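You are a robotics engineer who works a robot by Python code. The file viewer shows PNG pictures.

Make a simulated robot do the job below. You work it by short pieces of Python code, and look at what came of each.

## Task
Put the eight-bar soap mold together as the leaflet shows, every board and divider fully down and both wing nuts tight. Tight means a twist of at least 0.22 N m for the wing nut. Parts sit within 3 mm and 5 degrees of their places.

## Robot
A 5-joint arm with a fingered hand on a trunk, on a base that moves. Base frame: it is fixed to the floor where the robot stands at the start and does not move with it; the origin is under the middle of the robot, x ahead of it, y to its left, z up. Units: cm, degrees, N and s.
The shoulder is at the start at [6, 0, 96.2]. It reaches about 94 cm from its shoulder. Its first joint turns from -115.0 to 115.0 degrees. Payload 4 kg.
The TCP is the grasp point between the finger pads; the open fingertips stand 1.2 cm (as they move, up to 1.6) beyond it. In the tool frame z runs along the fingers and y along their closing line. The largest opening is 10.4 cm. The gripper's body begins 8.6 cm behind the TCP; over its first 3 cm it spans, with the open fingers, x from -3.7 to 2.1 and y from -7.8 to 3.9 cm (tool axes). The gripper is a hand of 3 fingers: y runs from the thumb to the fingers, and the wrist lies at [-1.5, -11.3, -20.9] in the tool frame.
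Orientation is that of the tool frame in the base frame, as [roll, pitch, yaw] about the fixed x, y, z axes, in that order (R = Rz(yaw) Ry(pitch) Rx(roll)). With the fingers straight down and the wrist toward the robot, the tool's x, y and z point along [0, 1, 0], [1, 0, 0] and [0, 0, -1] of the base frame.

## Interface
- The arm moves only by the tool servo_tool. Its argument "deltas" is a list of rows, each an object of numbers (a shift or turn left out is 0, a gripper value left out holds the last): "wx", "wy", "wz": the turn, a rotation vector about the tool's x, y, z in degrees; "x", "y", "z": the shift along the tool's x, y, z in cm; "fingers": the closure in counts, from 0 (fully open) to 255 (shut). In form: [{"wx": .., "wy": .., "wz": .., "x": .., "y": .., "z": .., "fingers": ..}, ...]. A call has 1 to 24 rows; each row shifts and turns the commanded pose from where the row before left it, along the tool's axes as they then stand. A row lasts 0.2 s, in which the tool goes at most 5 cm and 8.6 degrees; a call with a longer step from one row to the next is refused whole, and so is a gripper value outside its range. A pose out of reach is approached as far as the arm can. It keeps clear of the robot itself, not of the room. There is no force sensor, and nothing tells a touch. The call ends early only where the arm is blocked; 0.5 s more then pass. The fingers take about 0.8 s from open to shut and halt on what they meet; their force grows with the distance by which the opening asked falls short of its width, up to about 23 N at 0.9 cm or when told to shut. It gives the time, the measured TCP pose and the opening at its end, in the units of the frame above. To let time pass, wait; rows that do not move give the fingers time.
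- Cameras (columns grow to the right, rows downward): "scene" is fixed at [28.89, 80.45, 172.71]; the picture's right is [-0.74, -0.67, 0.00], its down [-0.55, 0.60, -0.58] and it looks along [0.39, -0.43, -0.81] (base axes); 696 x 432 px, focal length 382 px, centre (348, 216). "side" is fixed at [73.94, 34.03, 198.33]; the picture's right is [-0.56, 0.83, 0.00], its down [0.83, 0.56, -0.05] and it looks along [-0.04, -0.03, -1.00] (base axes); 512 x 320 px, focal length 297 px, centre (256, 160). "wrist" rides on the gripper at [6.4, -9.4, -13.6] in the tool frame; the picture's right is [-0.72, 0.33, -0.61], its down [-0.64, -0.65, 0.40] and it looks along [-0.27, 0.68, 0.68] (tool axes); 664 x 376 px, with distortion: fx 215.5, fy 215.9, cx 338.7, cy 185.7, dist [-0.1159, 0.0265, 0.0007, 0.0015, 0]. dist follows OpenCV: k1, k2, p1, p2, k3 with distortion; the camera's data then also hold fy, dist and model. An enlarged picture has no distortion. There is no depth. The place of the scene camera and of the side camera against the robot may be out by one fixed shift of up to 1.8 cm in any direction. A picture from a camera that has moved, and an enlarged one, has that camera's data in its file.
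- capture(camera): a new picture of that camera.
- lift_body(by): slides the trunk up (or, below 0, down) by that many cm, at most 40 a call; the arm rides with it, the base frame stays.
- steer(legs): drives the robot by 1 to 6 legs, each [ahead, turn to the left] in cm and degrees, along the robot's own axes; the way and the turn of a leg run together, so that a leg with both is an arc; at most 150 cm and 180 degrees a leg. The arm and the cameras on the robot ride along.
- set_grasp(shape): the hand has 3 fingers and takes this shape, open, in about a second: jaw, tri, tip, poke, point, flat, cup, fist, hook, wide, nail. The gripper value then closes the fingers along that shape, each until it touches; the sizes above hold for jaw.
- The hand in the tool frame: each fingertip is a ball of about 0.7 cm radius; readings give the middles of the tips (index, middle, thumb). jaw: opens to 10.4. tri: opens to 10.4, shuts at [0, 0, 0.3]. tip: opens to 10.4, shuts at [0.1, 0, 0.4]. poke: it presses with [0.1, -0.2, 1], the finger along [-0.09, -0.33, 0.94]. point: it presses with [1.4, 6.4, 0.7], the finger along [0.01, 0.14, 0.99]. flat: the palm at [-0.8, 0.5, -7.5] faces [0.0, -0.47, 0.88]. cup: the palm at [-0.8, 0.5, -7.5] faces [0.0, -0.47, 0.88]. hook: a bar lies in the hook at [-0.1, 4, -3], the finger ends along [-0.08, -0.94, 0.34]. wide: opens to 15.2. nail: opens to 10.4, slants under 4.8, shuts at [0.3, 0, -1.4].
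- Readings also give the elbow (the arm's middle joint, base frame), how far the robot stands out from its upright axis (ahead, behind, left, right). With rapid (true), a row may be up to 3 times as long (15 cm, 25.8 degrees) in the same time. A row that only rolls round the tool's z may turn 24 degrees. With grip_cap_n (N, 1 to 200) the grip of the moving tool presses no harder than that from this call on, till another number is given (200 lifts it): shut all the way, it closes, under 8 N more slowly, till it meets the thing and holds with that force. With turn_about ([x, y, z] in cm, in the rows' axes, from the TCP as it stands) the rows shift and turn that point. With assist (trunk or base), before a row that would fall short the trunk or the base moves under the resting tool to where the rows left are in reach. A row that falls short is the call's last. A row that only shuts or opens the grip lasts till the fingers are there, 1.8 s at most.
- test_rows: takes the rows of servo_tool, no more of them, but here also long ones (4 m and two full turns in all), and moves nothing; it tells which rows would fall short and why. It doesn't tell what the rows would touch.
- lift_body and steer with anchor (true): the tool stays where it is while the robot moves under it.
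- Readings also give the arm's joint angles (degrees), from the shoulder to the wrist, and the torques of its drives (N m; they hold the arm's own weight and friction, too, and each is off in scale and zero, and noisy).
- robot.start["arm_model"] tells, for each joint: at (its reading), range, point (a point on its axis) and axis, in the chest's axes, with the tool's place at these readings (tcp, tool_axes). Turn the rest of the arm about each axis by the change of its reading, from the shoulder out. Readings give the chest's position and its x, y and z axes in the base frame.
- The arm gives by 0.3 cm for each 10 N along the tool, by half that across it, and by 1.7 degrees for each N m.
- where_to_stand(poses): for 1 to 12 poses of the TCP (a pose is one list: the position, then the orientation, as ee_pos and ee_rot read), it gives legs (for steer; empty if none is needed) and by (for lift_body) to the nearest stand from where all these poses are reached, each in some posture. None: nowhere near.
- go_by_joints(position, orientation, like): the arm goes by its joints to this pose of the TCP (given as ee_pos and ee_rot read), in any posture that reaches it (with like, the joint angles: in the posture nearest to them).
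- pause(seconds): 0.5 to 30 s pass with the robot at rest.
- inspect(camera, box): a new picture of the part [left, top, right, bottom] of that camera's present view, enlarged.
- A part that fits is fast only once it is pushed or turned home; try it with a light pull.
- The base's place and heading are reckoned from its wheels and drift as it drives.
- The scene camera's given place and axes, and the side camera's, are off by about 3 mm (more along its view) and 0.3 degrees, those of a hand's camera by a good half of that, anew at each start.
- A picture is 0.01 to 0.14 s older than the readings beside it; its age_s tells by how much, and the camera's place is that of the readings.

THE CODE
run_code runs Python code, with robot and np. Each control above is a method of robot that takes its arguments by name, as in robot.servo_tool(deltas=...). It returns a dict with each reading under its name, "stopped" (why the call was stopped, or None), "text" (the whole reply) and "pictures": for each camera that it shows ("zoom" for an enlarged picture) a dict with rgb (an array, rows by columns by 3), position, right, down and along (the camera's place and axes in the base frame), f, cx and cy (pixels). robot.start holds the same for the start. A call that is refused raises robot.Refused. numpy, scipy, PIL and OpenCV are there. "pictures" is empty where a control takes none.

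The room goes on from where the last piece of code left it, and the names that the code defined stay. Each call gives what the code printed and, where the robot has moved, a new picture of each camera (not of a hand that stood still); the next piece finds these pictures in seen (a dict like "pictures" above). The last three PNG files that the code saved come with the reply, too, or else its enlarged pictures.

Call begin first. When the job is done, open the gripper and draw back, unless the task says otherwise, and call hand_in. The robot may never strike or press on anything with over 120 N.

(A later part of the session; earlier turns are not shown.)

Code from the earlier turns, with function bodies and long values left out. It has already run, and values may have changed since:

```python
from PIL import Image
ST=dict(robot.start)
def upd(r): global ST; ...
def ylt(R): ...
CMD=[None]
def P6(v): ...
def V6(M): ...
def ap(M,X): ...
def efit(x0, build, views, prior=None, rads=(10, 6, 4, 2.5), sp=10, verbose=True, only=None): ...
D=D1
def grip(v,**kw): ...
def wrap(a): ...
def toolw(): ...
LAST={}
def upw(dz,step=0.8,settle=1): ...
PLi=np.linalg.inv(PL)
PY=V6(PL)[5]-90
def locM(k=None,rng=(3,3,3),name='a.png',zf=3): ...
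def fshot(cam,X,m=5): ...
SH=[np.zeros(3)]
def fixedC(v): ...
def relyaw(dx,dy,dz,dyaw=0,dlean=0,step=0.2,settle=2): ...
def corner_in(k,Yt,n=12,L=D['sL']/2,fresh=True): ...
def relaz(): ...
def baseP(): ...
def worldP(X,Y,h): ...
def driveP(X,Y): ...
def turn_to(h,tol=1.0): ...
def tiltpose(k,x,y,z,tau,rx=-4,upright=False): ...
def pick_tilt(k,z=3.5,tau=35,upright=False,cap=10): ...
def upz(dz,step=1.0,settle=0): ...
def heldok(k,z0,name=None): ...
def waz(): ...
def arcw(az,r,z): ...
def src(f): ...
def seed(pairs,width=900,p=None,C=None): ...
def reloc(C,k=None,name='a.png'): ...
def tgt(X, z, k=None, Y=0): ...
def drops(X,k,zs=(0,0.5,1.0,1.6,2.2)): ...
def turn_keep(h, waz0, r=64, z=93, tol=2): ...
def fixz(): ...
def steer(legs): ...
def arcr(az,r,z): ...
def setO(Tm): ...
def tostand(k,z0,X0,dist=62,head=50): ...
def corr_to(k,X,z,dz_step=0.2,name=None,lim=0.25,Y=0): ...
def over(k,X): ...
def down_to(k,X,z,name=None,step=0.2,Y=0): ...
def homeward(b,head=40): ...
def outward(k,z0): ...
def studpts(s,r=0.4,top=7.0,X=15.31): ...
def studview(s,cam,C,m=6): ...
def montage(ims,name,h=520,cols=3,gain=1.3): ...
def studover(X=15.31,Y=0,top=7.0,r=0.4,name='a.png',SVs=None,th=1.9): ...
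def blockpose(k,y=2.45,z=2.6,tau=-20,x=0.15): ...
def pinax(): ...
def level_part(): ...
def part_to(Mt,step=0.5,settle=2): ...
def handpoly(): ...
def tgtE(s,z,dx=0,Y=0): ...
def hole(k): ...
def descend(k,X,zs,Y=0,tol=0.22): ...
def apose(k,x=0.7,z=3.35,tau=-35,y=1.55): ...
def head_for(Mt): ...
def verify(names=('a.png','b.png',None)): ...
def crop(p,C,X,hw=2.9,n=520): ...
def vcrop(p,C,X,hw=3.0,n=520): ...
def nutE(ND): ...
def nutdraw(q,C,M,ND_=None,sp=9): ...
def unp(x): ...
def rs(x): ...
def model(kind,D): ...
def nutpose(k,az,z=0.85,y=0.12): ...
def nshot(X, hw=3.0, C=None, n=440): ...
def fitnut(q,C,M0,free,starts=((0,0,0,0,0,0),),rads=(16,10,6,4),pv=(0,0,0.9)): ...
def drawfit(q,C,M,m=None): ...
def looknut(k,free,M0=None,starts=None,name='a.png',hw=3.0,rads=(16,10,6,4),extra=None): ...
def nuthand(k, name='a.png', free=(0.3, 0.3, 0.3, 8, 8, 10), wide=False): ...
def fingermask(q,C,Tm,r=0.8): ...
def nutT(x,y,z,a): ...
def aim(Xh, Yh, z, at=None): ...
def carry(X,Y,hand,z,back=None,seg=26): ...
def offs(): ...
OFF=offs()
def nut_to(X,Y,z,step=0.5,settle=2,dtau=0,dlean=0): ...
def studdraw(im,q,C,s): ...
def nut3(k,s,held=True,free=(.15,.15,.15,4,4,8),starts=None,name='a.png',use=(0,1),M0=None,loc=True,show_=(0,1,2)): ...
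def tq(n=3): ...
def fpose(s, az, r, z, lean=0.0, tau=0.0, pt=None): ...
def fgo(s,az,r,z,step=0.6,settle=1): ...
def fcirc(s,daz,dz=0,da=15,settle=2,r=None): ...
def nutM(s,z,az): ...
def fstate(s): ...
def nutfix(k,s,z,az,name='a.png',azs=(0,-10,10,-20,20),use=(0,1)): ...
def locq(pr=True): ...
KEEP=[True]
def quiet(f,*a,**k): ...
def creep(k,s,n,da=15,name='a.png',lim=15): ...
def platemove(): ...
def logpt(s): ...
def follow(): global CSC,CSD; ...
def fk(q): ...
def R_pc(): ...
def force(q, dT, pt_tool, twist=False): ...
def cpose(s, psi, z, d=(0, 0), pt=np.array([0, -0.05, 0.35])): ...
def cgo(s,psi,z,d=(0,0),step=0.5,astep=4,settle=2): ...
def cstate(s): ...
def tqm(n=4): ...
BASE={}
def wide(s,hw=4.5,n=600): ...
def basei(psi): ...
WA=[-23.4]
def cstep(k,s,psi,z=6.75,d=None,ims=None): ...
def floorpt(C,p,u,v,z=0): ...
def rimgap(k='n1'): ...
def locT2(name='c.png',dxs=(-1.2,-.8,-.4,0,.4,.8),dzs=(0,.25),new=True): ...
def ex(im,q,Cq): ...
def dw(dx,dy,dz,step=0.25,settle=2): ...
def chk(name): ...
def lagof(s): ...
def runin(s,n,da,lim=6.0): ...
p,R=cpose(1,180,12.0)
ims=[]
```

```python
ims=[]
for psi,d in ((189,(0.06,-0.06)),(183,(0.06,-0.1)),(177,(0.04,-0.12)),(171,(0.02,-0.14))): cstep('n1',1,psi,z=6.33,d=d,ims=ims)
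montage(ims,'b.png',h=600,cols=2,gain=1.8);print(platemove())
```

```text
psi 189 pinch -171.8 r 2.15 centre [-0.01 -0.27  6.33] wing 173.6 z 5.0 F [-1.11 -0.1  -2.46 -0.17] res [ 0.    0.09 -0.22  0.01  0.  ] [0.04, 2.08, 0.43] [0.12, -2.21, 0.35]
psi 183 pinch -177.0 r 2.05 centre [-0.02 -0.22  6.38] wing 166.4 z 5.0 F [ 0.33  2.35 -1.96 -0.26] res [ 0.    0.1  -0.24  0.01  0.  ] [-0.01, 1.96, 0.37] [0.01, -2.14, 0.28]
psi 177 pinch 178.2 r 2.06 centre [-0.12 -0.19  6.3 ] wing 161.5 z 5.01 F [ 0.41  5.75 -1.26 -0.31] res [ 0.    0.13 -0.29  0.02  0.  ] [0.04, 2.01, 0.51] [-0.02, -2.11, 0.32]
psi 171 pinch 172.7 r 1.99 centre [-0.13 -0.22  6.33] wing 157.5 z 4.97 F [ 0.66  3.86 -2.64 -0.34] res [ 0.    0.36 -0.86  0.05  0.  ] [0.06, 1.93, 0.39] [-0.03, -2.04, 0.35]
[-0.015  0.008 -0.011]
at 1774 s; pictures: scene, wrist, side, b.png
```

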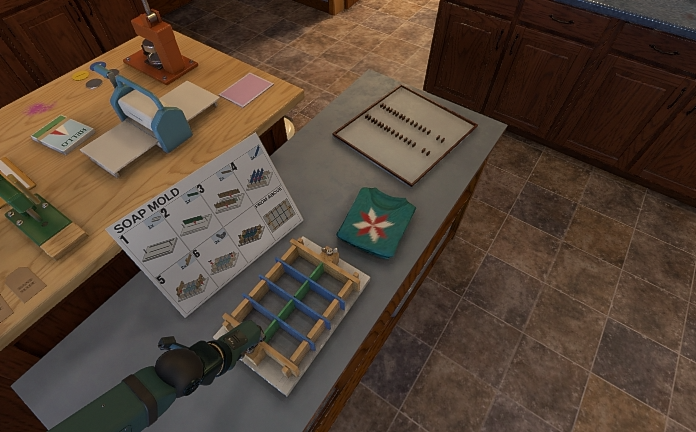

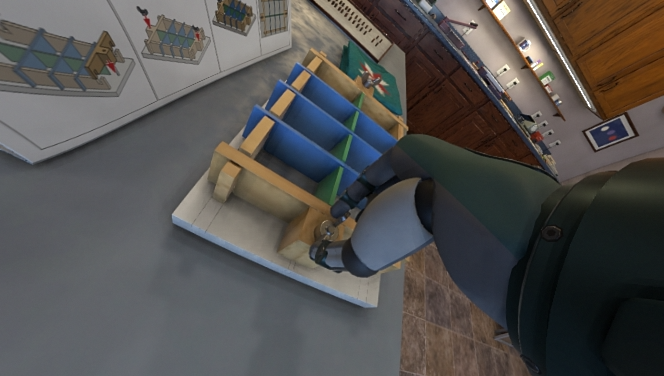

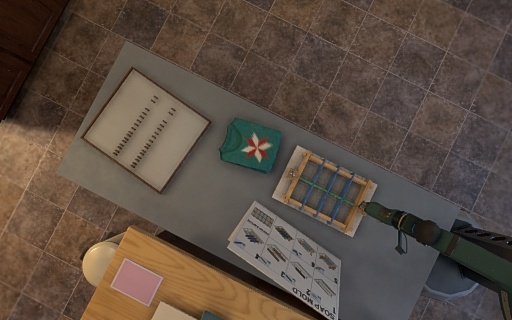

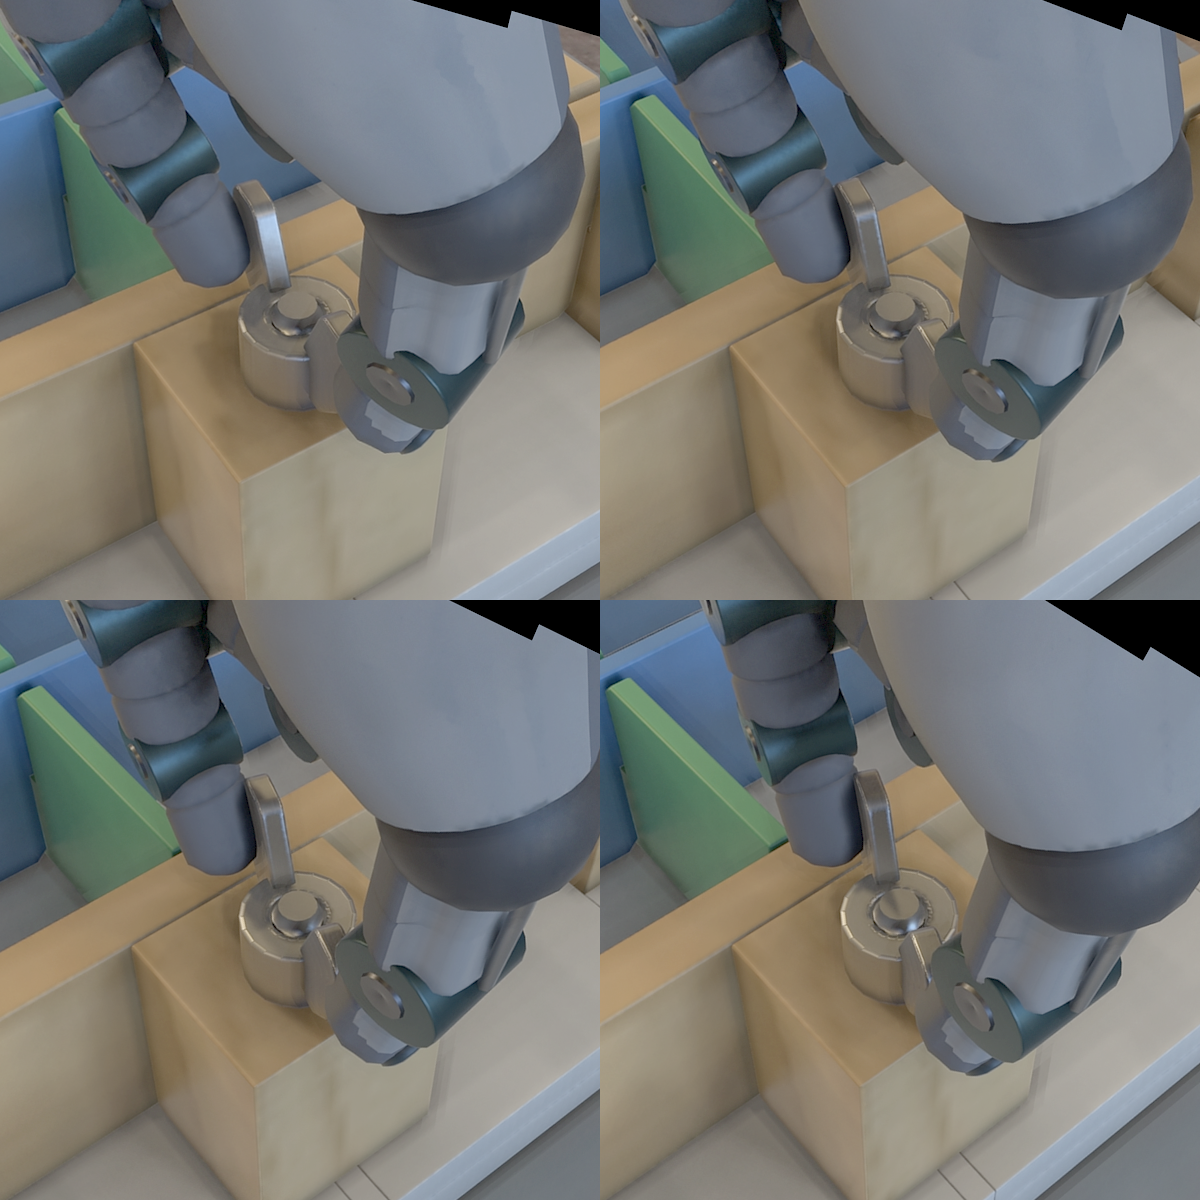

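```python
ims=[]
for psi,d in ((166,(0.04,-0.14)),(161,(0.05,-0.16))): cstep('n1',1,psi,z=6.3,d=d,ims=ims)
montage(ims,'b.png',h=600,cols=2,gain=1.8);print(platemove())
```

```text
psi 166 pinch 166.3 r 2.06 centre [-0.1  -0.09  6.33] wing 151.6 z 5.02 F [ 1.81  2.85 -1.39 -0.36] res [ 0.    0.18 -0.44  0.02  0.  ] [-0.05, 2.08, 0.39] [-0.03, -2.04, 0.35]
psi 161 pinch 162.0 r 2.14 centre [-0.12 -0.2   6.39] wing 147.9 z 5.06 F [ 1.68  2.33 -2.83 -0.39] res [ 0.    0.3  -0.76  0.04  0.  ] [0.0, 2.07, 0.38] [-0.02, -2.21, 0.28]
[-0.015  0.009 -0.012]
at 1780 s; pictures: scene, wrist, side, b.png
```

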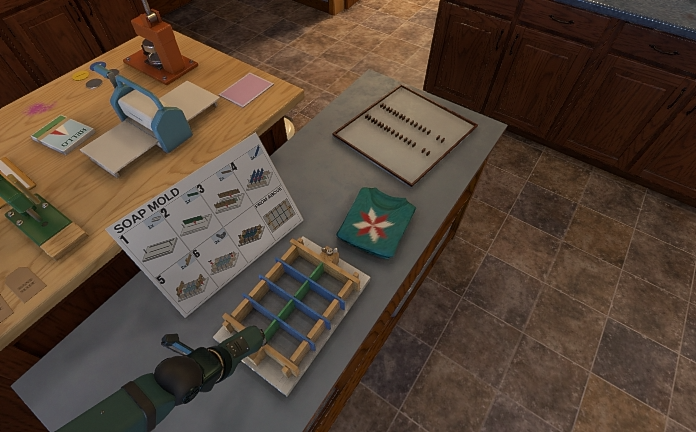

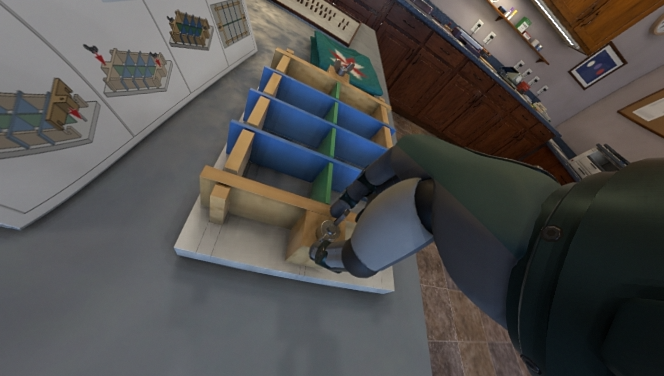

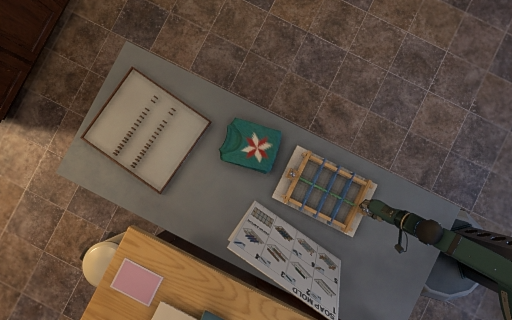

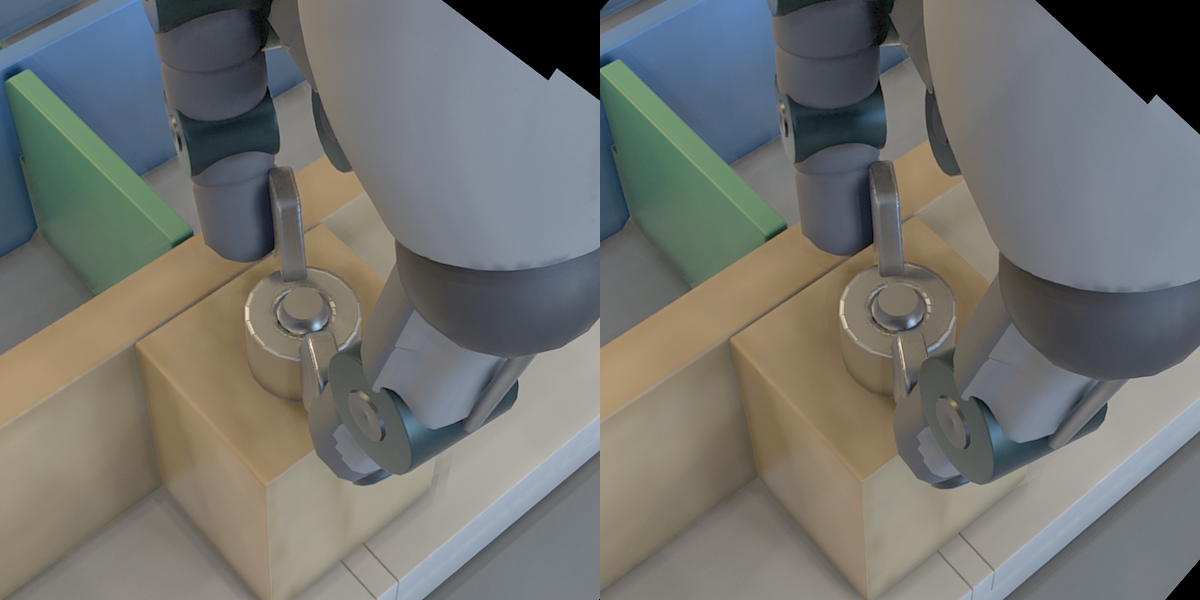

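```python
cstep('n1',1,157,z=6.3,d=(0.05,-0.16))
cgo(1,172,6.35,d=(0.04,-0.05),step=0.3,astep=2);grip(140)
cgo(1,172,9.6,d=(0.04,0),step=0.5,astep=2)
print(nutfix('n1',1,5.0,WA[0],name='a.png',use=(0,1)),platemove())
```

```text
psi 157 pinch 157.7 r 1.97 centre [-0.08 -0.14  6.27] wing 142.6 z 5.03 F [-1.1   0.96  1.25 -0.27] res [ 0.    0.09 -0.24  0.01  0.  ] [-0.02, 1.94, 0.43] [-0.01, -2.0, 0.37]
140 w 4.61 [[-0.01, 3.07, 0.39], [-0.88, -0.43, -4.71], [0.07, -3.16, 0.24]]
cam 746 0.27 moved [-0.08  0.12 -0.08] ylt [-90.7  -0.1   3. ]
n1 base off the stud [-0.02 -0.01  5.  ] axis [ 0. -0.] wing az 143.3 [(243, 0.73), (105, 0.52)] 
   in tool [-0.12 -0.09  4.87] [ 3.1 -0.1] tips [[-0.01, 3.07, 0.39], [-0.88, -0.43, -4.71], [0.07, -3.16, 0.24]]
(np.float64(5.000622427477225), np.float64(143.28848694512925)) [-0.015  0.009 -0.013]
at 1789 s; pictures: scene, wrist, side, a.png
```

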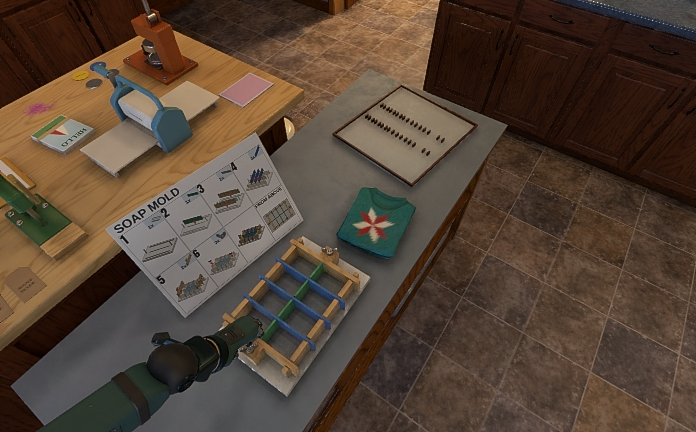

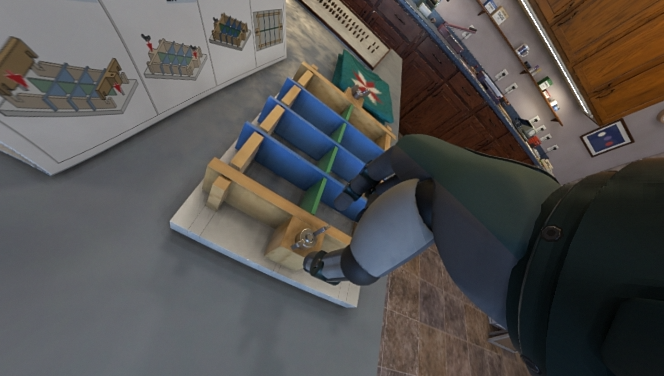

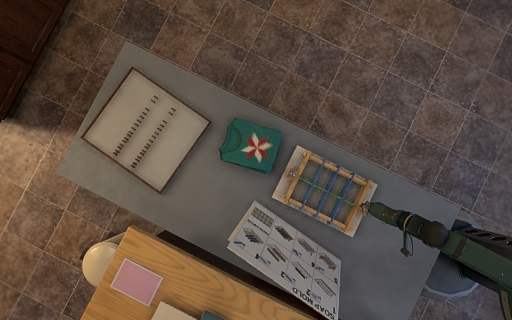

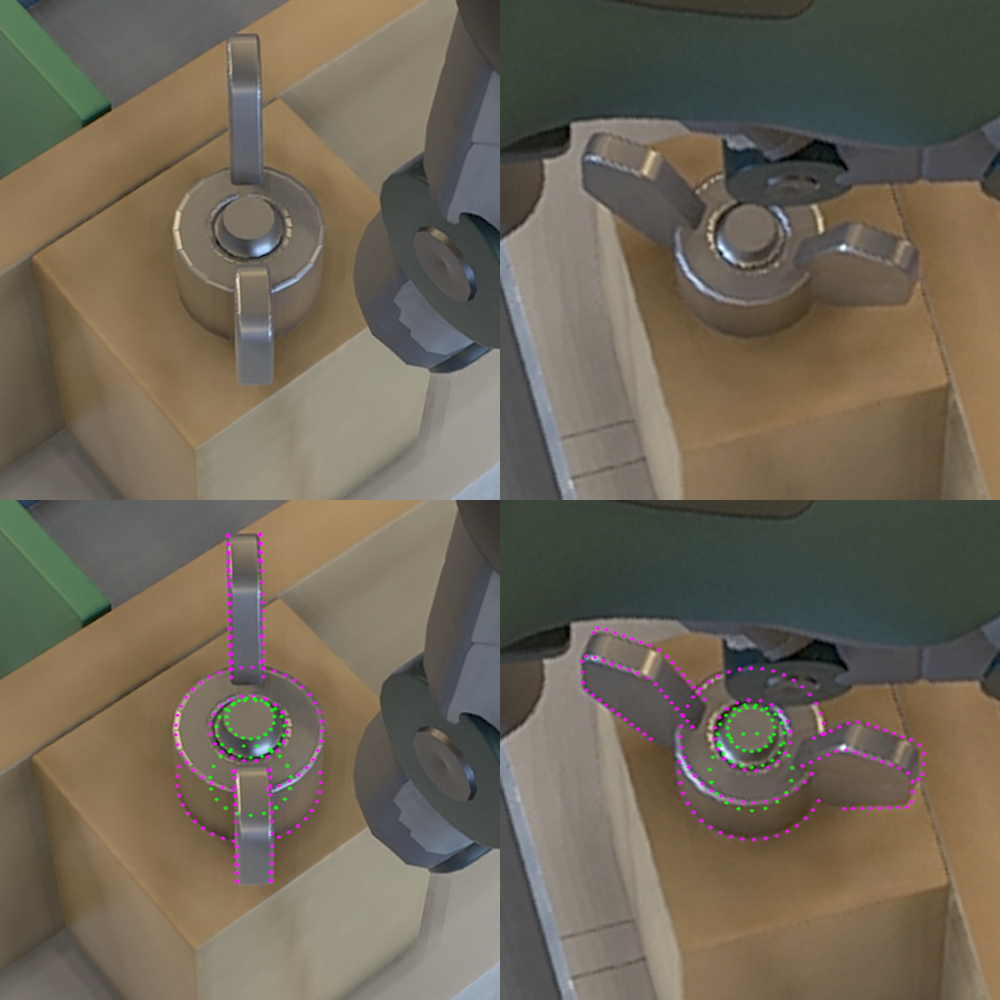

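```python
cgo(1,173,6.35,d=(0.04,-0.05),step=0.4);grip(160);grip(190);WA[0]=143.3
def cprobe(k,s,psi,z,d):
    T0,e0=basei(psi);cgo(s,psi,z,d=d,step=0.3,astep=2)
    zz,az=quiet(nutfix,k,s,5.0,143.3,name=None,use=(0,1),azs=(0,-3));T=tqm(4);f,res=force(ST['joint angles'],T-T0,(0,-0.05,0.35),twist=True)
    m,a,r=cstate(s);print('psi',psi,'pinch',round(a,1),'r',round(r,2),'wing',round(az,1),'F',np.round(f,2),'roll drive',round((T-T0)[4],3));return -f[3],az
for psi in (171,167,164,162,160,158.5,157):
    t,az=cprobe('n1',1,psi,6.35,(0.04,-0.12))
    if t>0.29 or az<141: break
```

```text
160 w 3.52 [[0.01, 2.6, 0.42], [-0.86, -0.4, -4.84], [0.01, -2.61, 0.32]]
190 w 2.09 [[0.1, 1.71, 0.41], [-0.88, -0.49, -4.92], [-0.01, -1.73, 0.19]]
psi 171 pinch 170.1 r 2.13 wing 143.6 F [-0.01 -0.16  0.3  -0.01] roll drive 0.02
psi 167 pinch 169.0 r 1.93 wing 143.3 F [-0.33 -0.5   0.49 -0.05] roll drive 0.069
psi 164 pinch 166.8 r 2.02 wing 143.5 F [-0.34 -1.74  0.05 -0.07] roll drive 0.116
psi 162 pinch 166.9 r 2.04 wing 142.8 F [ 1.13 -0.84 -0.43 -0.11] roll drive 0.079
psi 160 pinch 166.6 r 2.04 wing 142.9 F [ 1.    0.37 -2.04 -0.17] roll drive 0.064
psi 158.5 pinch 164.4 r 2.06 wing 142.8 F [ 0.7   1.77 -2.61 -0.22] roll drive 0.056
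psi 157 pinch 161.7 r 2.06 wing 142.5 F [ 0.16  0.28  0.18 -0.17] roll drive 0.125
at 1811 s; pictures: scene, wrist, side, 5755_zoom.png, 5756_zoom.png, 5757_zoom.png
```

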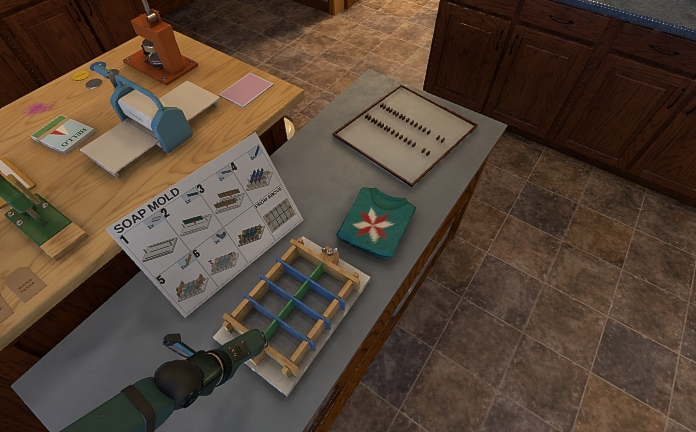

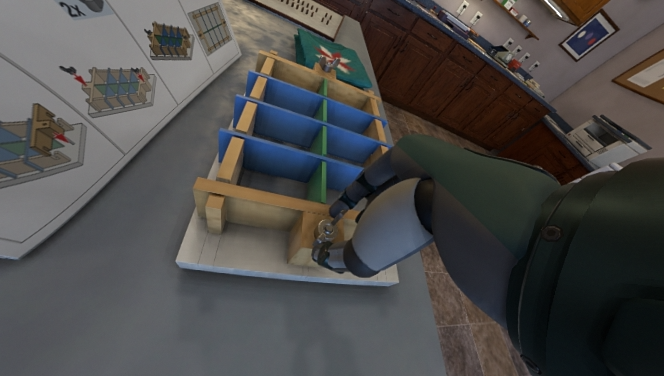

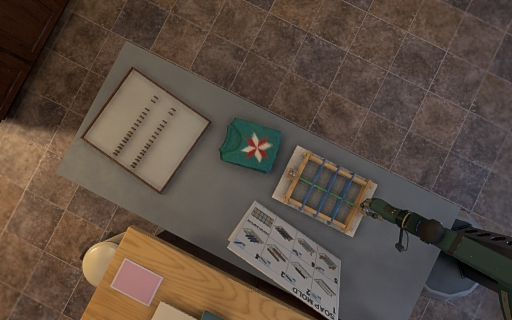

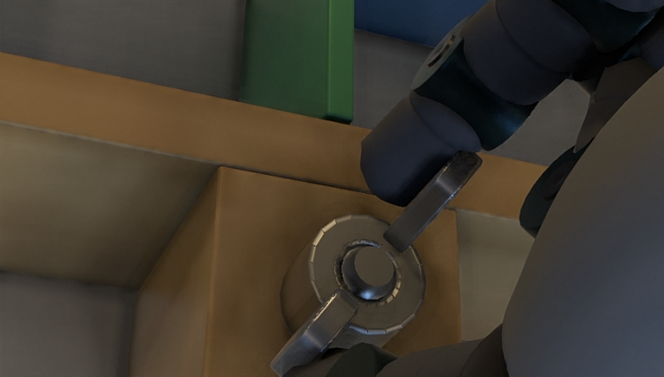

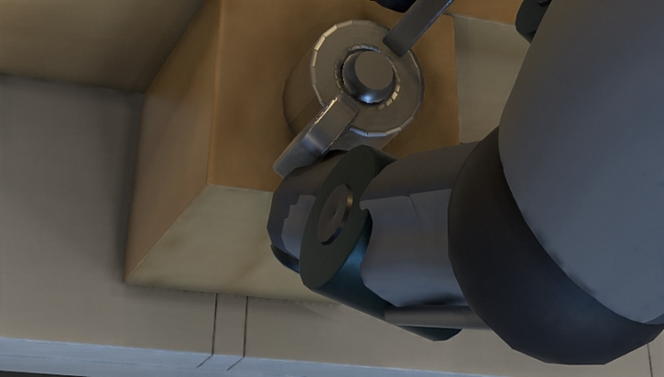

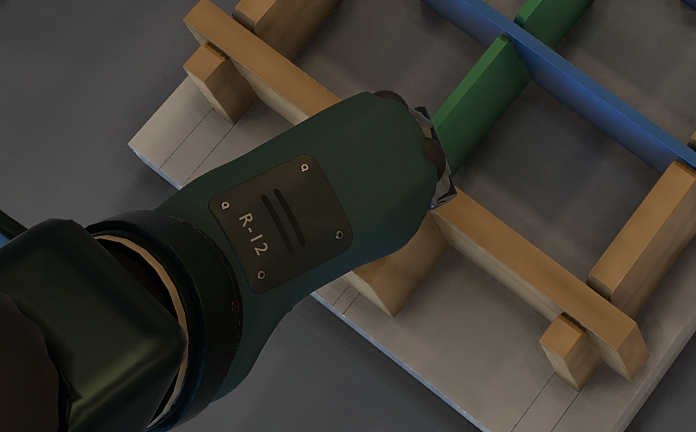

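```python
for psi in (155.5,154,152.5,151,149.5):
    t,az=cprobe('n1',1,psi,6.35,(0.04,-0.12))
    if t>0.33 or az<140.5: break
Image.fromarray(wide(1)).save('b.png')
```

```text
psi 155.5 pinch 160.1 r 2.15 wing 142.7 F [-1.11 -1.41  0.53 -0.12] roll drive 0.164
psi 154 pinch 160.2 r 2.07 wing 142.9 F [-1.42 -3.19  0.53 -0.15] roll drive 0.241
psi 152.5 pinch 158.6 r 2.03 wing 142.7 F [-1.13 -3.2   0.4  -0.22] roll drive 0.278
psi 151 pinch 161.3 r 2.03 wing 142.9 F [-0.77 -4.95  1.23 -0.24] roll drive 0.34
psi 149.5 pinch 161.2 r 2.14 wing 142.7 F [-0.24 -3.58  0.68 -0.29] roll drive 0.314
at 1822 s; pictures: scene, wrist, side, b.png
```

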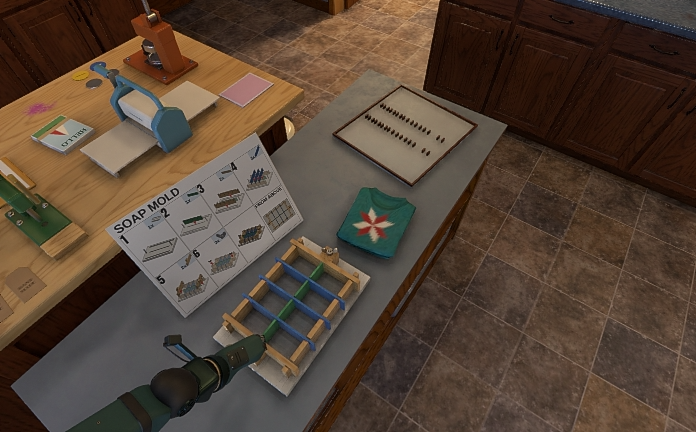

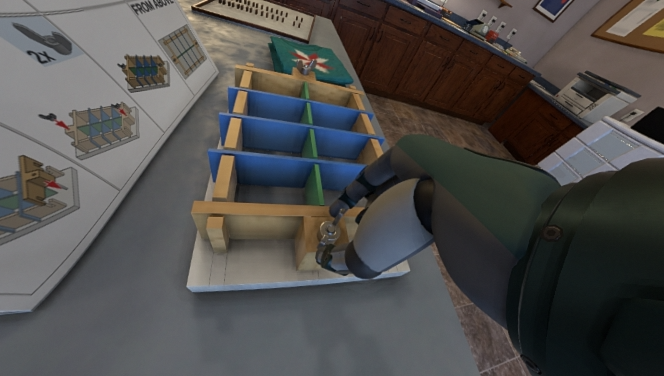

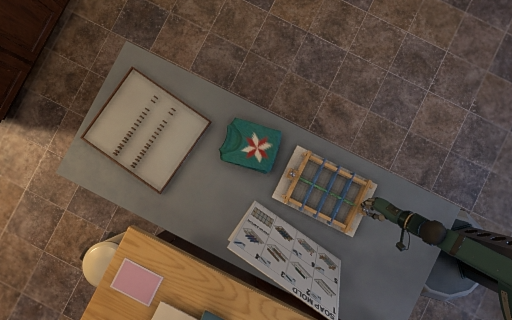

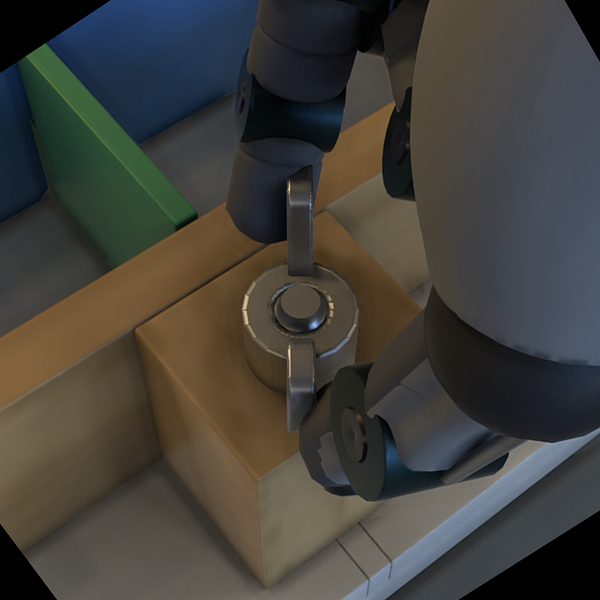

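```python
cgo(1,171,6.35,d=(0.04,-0.05),step=0.3,astep=2);grip(140)
cgo(1,172,9.6,d=(0.04,0),step=0.5,astep=2)
print(nutfix('n1',1,5.0,143,name=None,use=(0,1)))
KEEP[0]=False
upw(9);arcr(-52,60,99);grip(0)
locM(None,name=None)
o2=verify(names=('a.png','b.png','c.png'))
```

```text
140 w 4.45 [[0.02, 2.94, 0.33], [-0.96, -0.35, -4.7], [0.0, -3.12, 0.34]]
cam 743 0.28 moved [-0.01  0.02  0.06] ylt [-90.6  -0.2   3.1]
n1 base off the stud [-0.02 -0.01  4.99] axis [ 0.2 -0.2] wing az 142.8 [(246, 0.66), (106, 0.52)] 
   in tool [-0.21  0.01  5.02] [ 3.2 -0.4] tips [[0.02, 2.94, 0.33], [-0.96, -0.35, -4.7], [0.0, -3.12, 0.34]]
(np.float64(4.991612209444142), np.float64(142.81781614897724))
0 w 9.3 [[0.01, 5.88, 0.13], [-0.96, -0.35, -4.7], [0.02, -5.9, 0.26]]
coarse 0.55 (array([0.3, 0.6, 0. ]), np.float64(0.0))
coarse 0.54 (array([-0., -0.,  0.]), np.float64(0.0))
cam 822 0.23 tool [52.9   87.823 98.645] [-99.657   0.187   2.951] was [53.262 87.853 98.63 ] [-99.697  -0.907   2.783] base [ 52.828 151.702 -42.178]
coarse 0.547 (array([-0.2,  0.6,  0. ]), np.float64(-0.5))
cam 825 0.24 
plate shift [ 0.014  0.008 -0.005] turn 0.013173398399110667
g [ 0.04  0.04 -0.93  0.33 -0.03  0.04] top at the ends [4.98 5.  ]
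s2 [-0.   -9.13 -0.94 -0.18  0.03  0.01] top at the ends [5.   4.98]
s1 [ 0.01  9.13 -0.93 -0.07 -0.02  0.05] top at the ends [4.99 5.  ]
b1 [ -6.16  -0.     0.09  -0.14   0.02 -89.95] top at the ends [5.03 5.02]
b3 [  0.01  -0.01   0.08  -0.2    0.02 -89.88] top at the ends [5.02 5.01]
b2 [  6.21   0.03   0.07  -0.12   0.01 -90.02] top at the ends [5.01 5.  ]
e1 [ 12.75   0.05   0.03  -0.05  -0.   -90.03] top at the ends [4.97 4.98]
e2 [-12.74  -0.02   0.08   0.12  -0.03  89.96] top at the ends [5.01 5.02]
at 1844 s; pictures: scene, wrist, side, a.png, b.png, c.png
```

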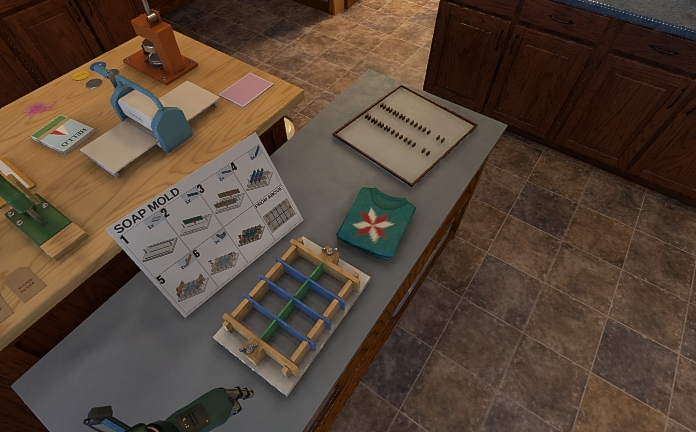

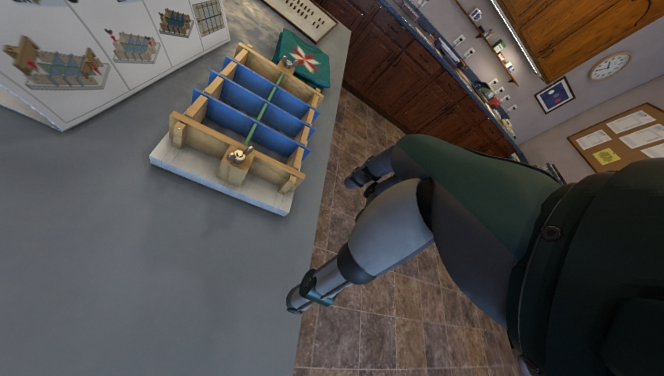

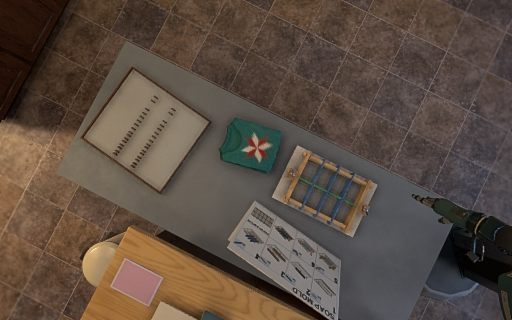

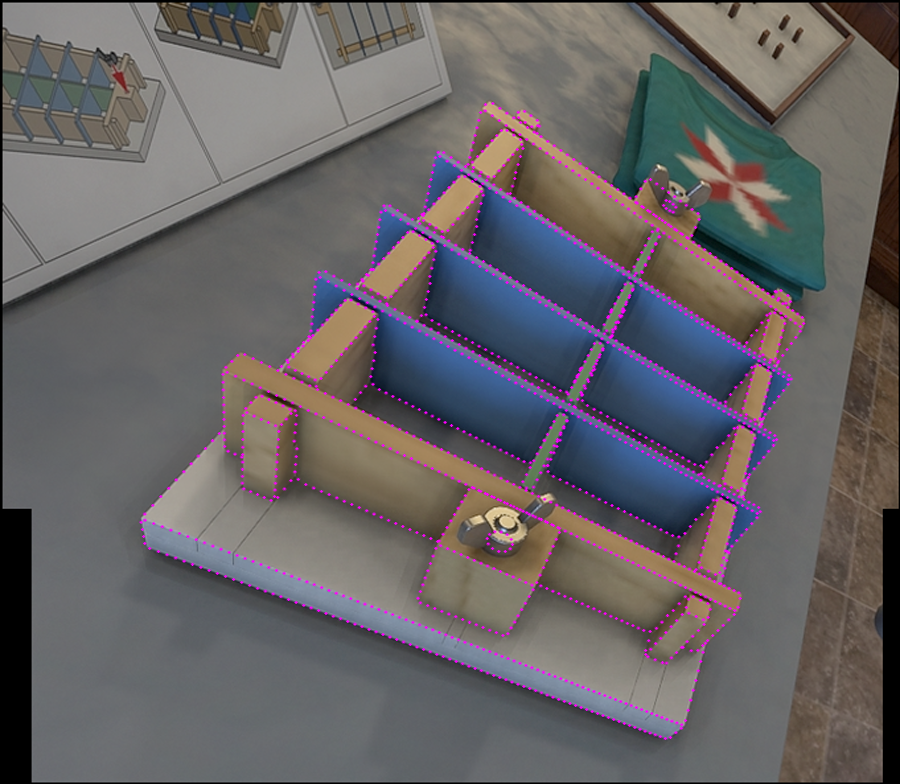

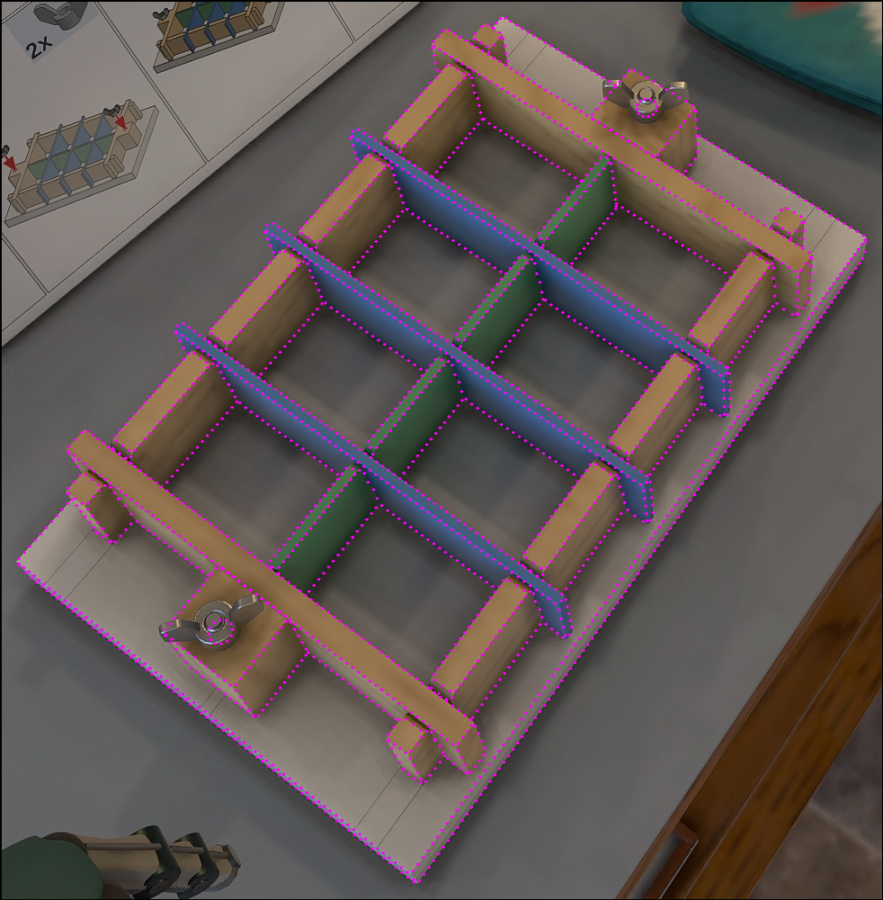

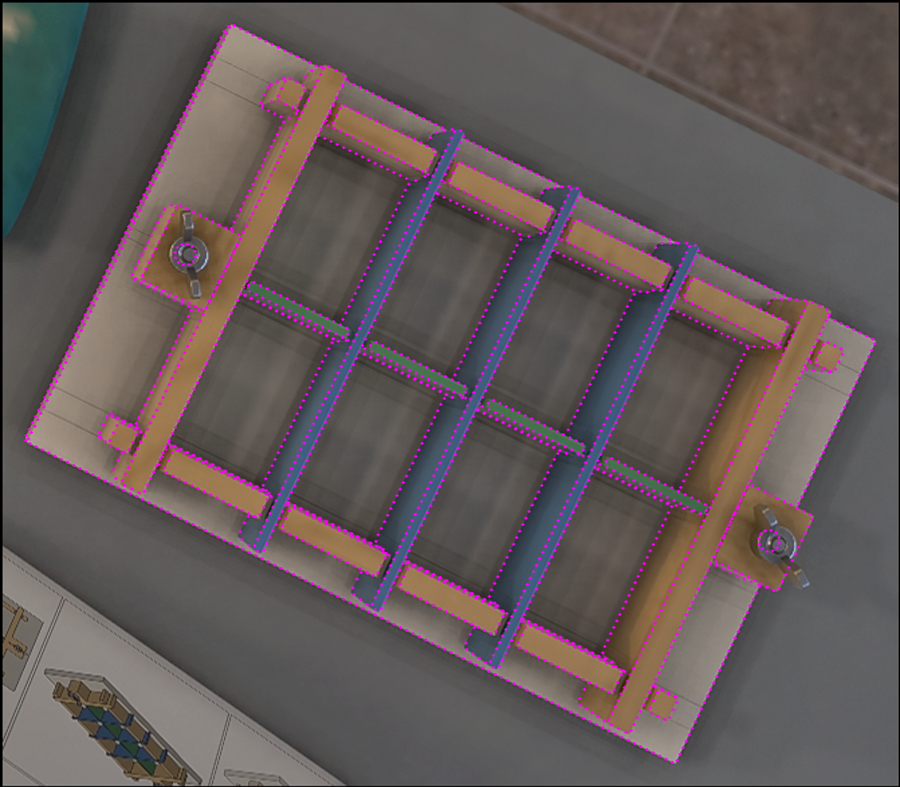

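```python
arcr(-55,52,102);upd(robot.pause(seconds=10))
locM(None,name=None)
def nutfixed(k,s,az):
    M0=nutM(s,5.0,az);X=ap(M0,np.array([[0,0,0.7]]))[0];V=[]
    for cam,C in zip(('scene','side'),fixedC(SH[0])):
        p=fshot(cam,[X+[a,b,c] for a in(-3,3) for b in(-3,3) for c in(-2,2)],2);V.append(vcrop(p,C,X,3.0,n=220))
    best=None
    for a in(-10,0,10):
        x,inf=efit(np.array([0,0,0,0,0,a],float),lambda x:([v[1] for v in V],{'n':('nut',M0@P6(x))},D),[v[0] for v in V],lambda x:x/np.array([.05,.05,.2,.5,.5,30]),rads=(10,6,4,3),sp=4,verbose=False)
        sc=sum(n/(1+m) for n,m in inf['per'].values())
        if best is None or sc>best[0]: best=(sc,x)
    print(k,np.round(V6(PLi@M0@P6(best[1])),2));return [v[0]['rgb'] for v in V]
ims=nutfixed('n2',-1,-58)+nutfixed('n1',1,143);montage(ims,'a.png',h=400,cols=4)
now={c:robot.capture(camera=c)['pictures'][c]['rgb'] for c in('scene','side')};st={c:robot.start['pictures'][c]['rgb'] for c in now}
Image.fromarray(np.concatenate([st['scene'],now['scene']],1)).save('b.png');Image.fromarray(np.concatenate([st['side'],now['side']],1)).save('c.png')
print(ST['grip_width'],ap(PLi,toolw()[None,:3,3]))
```

```text
coarse 0.511 (array([-0.3,  0.9,  0. ]), np.float64(0.5))
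coarse 0.519 (array([-0. , -0.2,  0. ]), np.float64(-0.5))
cam 682 0.19 tool [ 50.987  96.25  101.789] [-103.045    0.062    3.215] was [ 50.781  96.096 101.79 ] [-102.915   -0.907    2.783] base [ 53.159 151.866 -42.302]
n2 [-15.3   -0.01   5.03  -0.02  -0.03 -57.87]
n1 [ 15.28  -0.02   4.97  -0.01   0.04 143.22]
9.3 [[36.604  9.683 23.108]]
at 1862 s; pictures: scene, wrist, side, a.png, b.png, c.png
```

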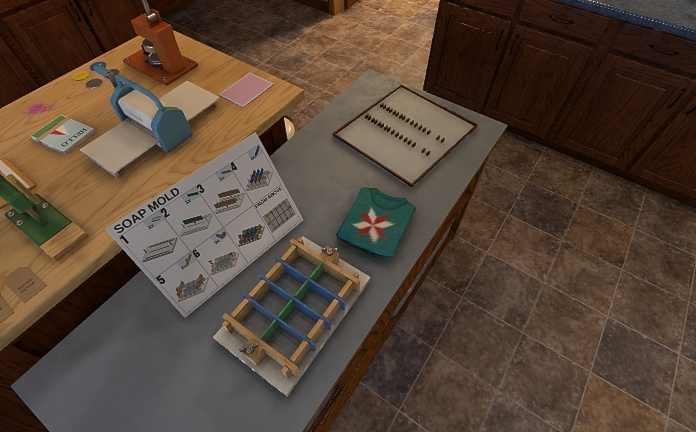

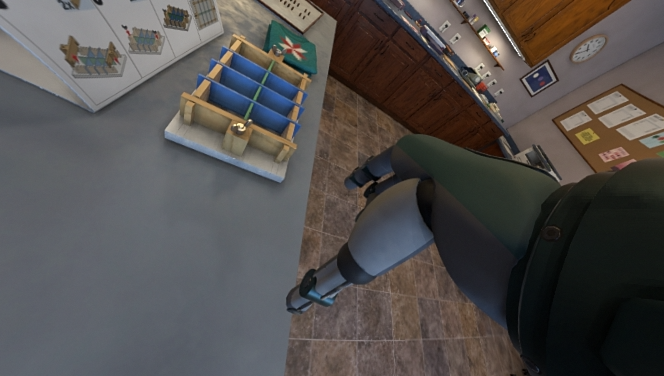

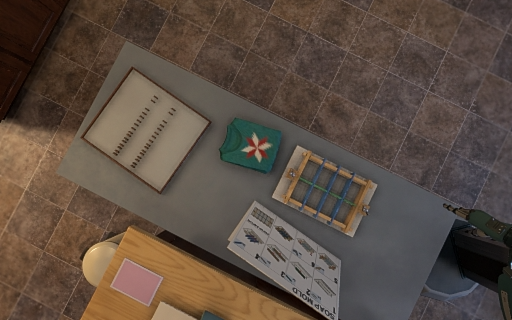

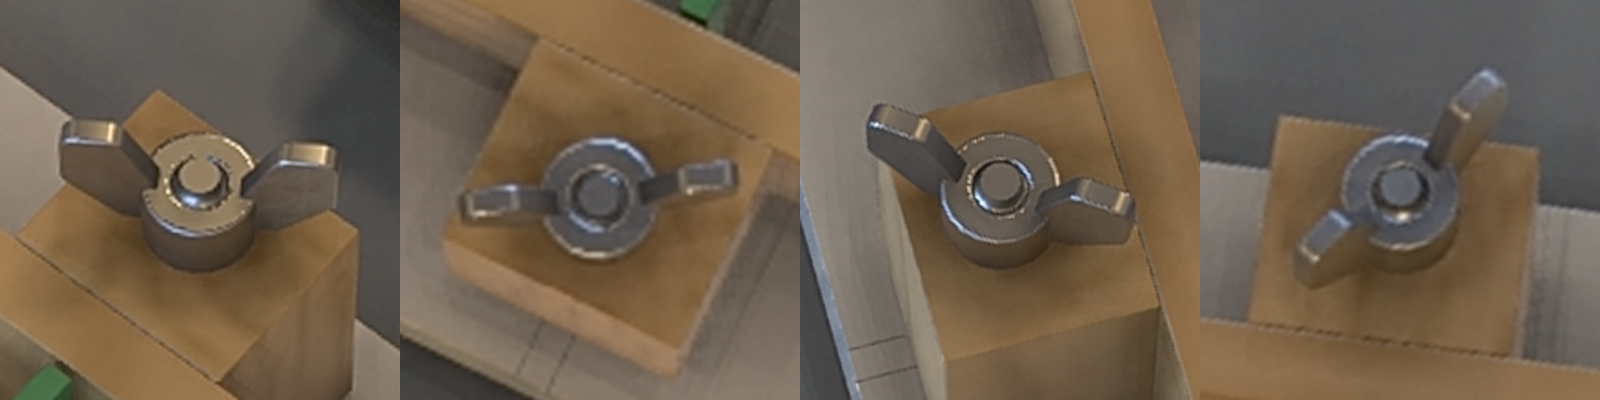

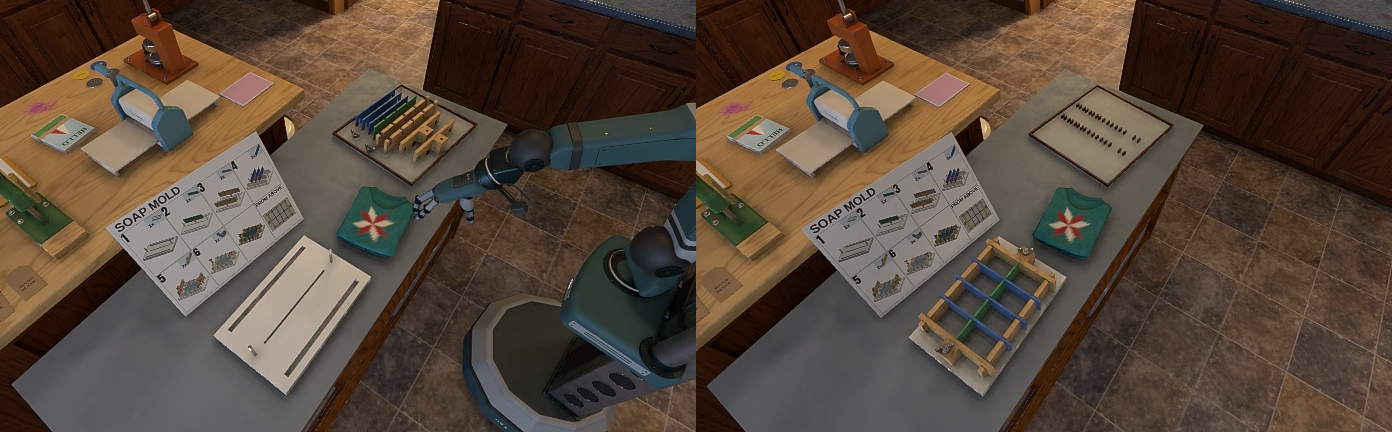

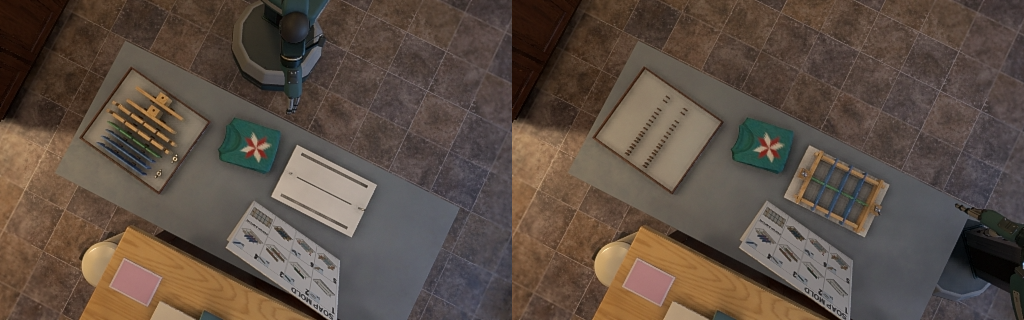

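Request:
hand_in()

```text
Handed in.
```

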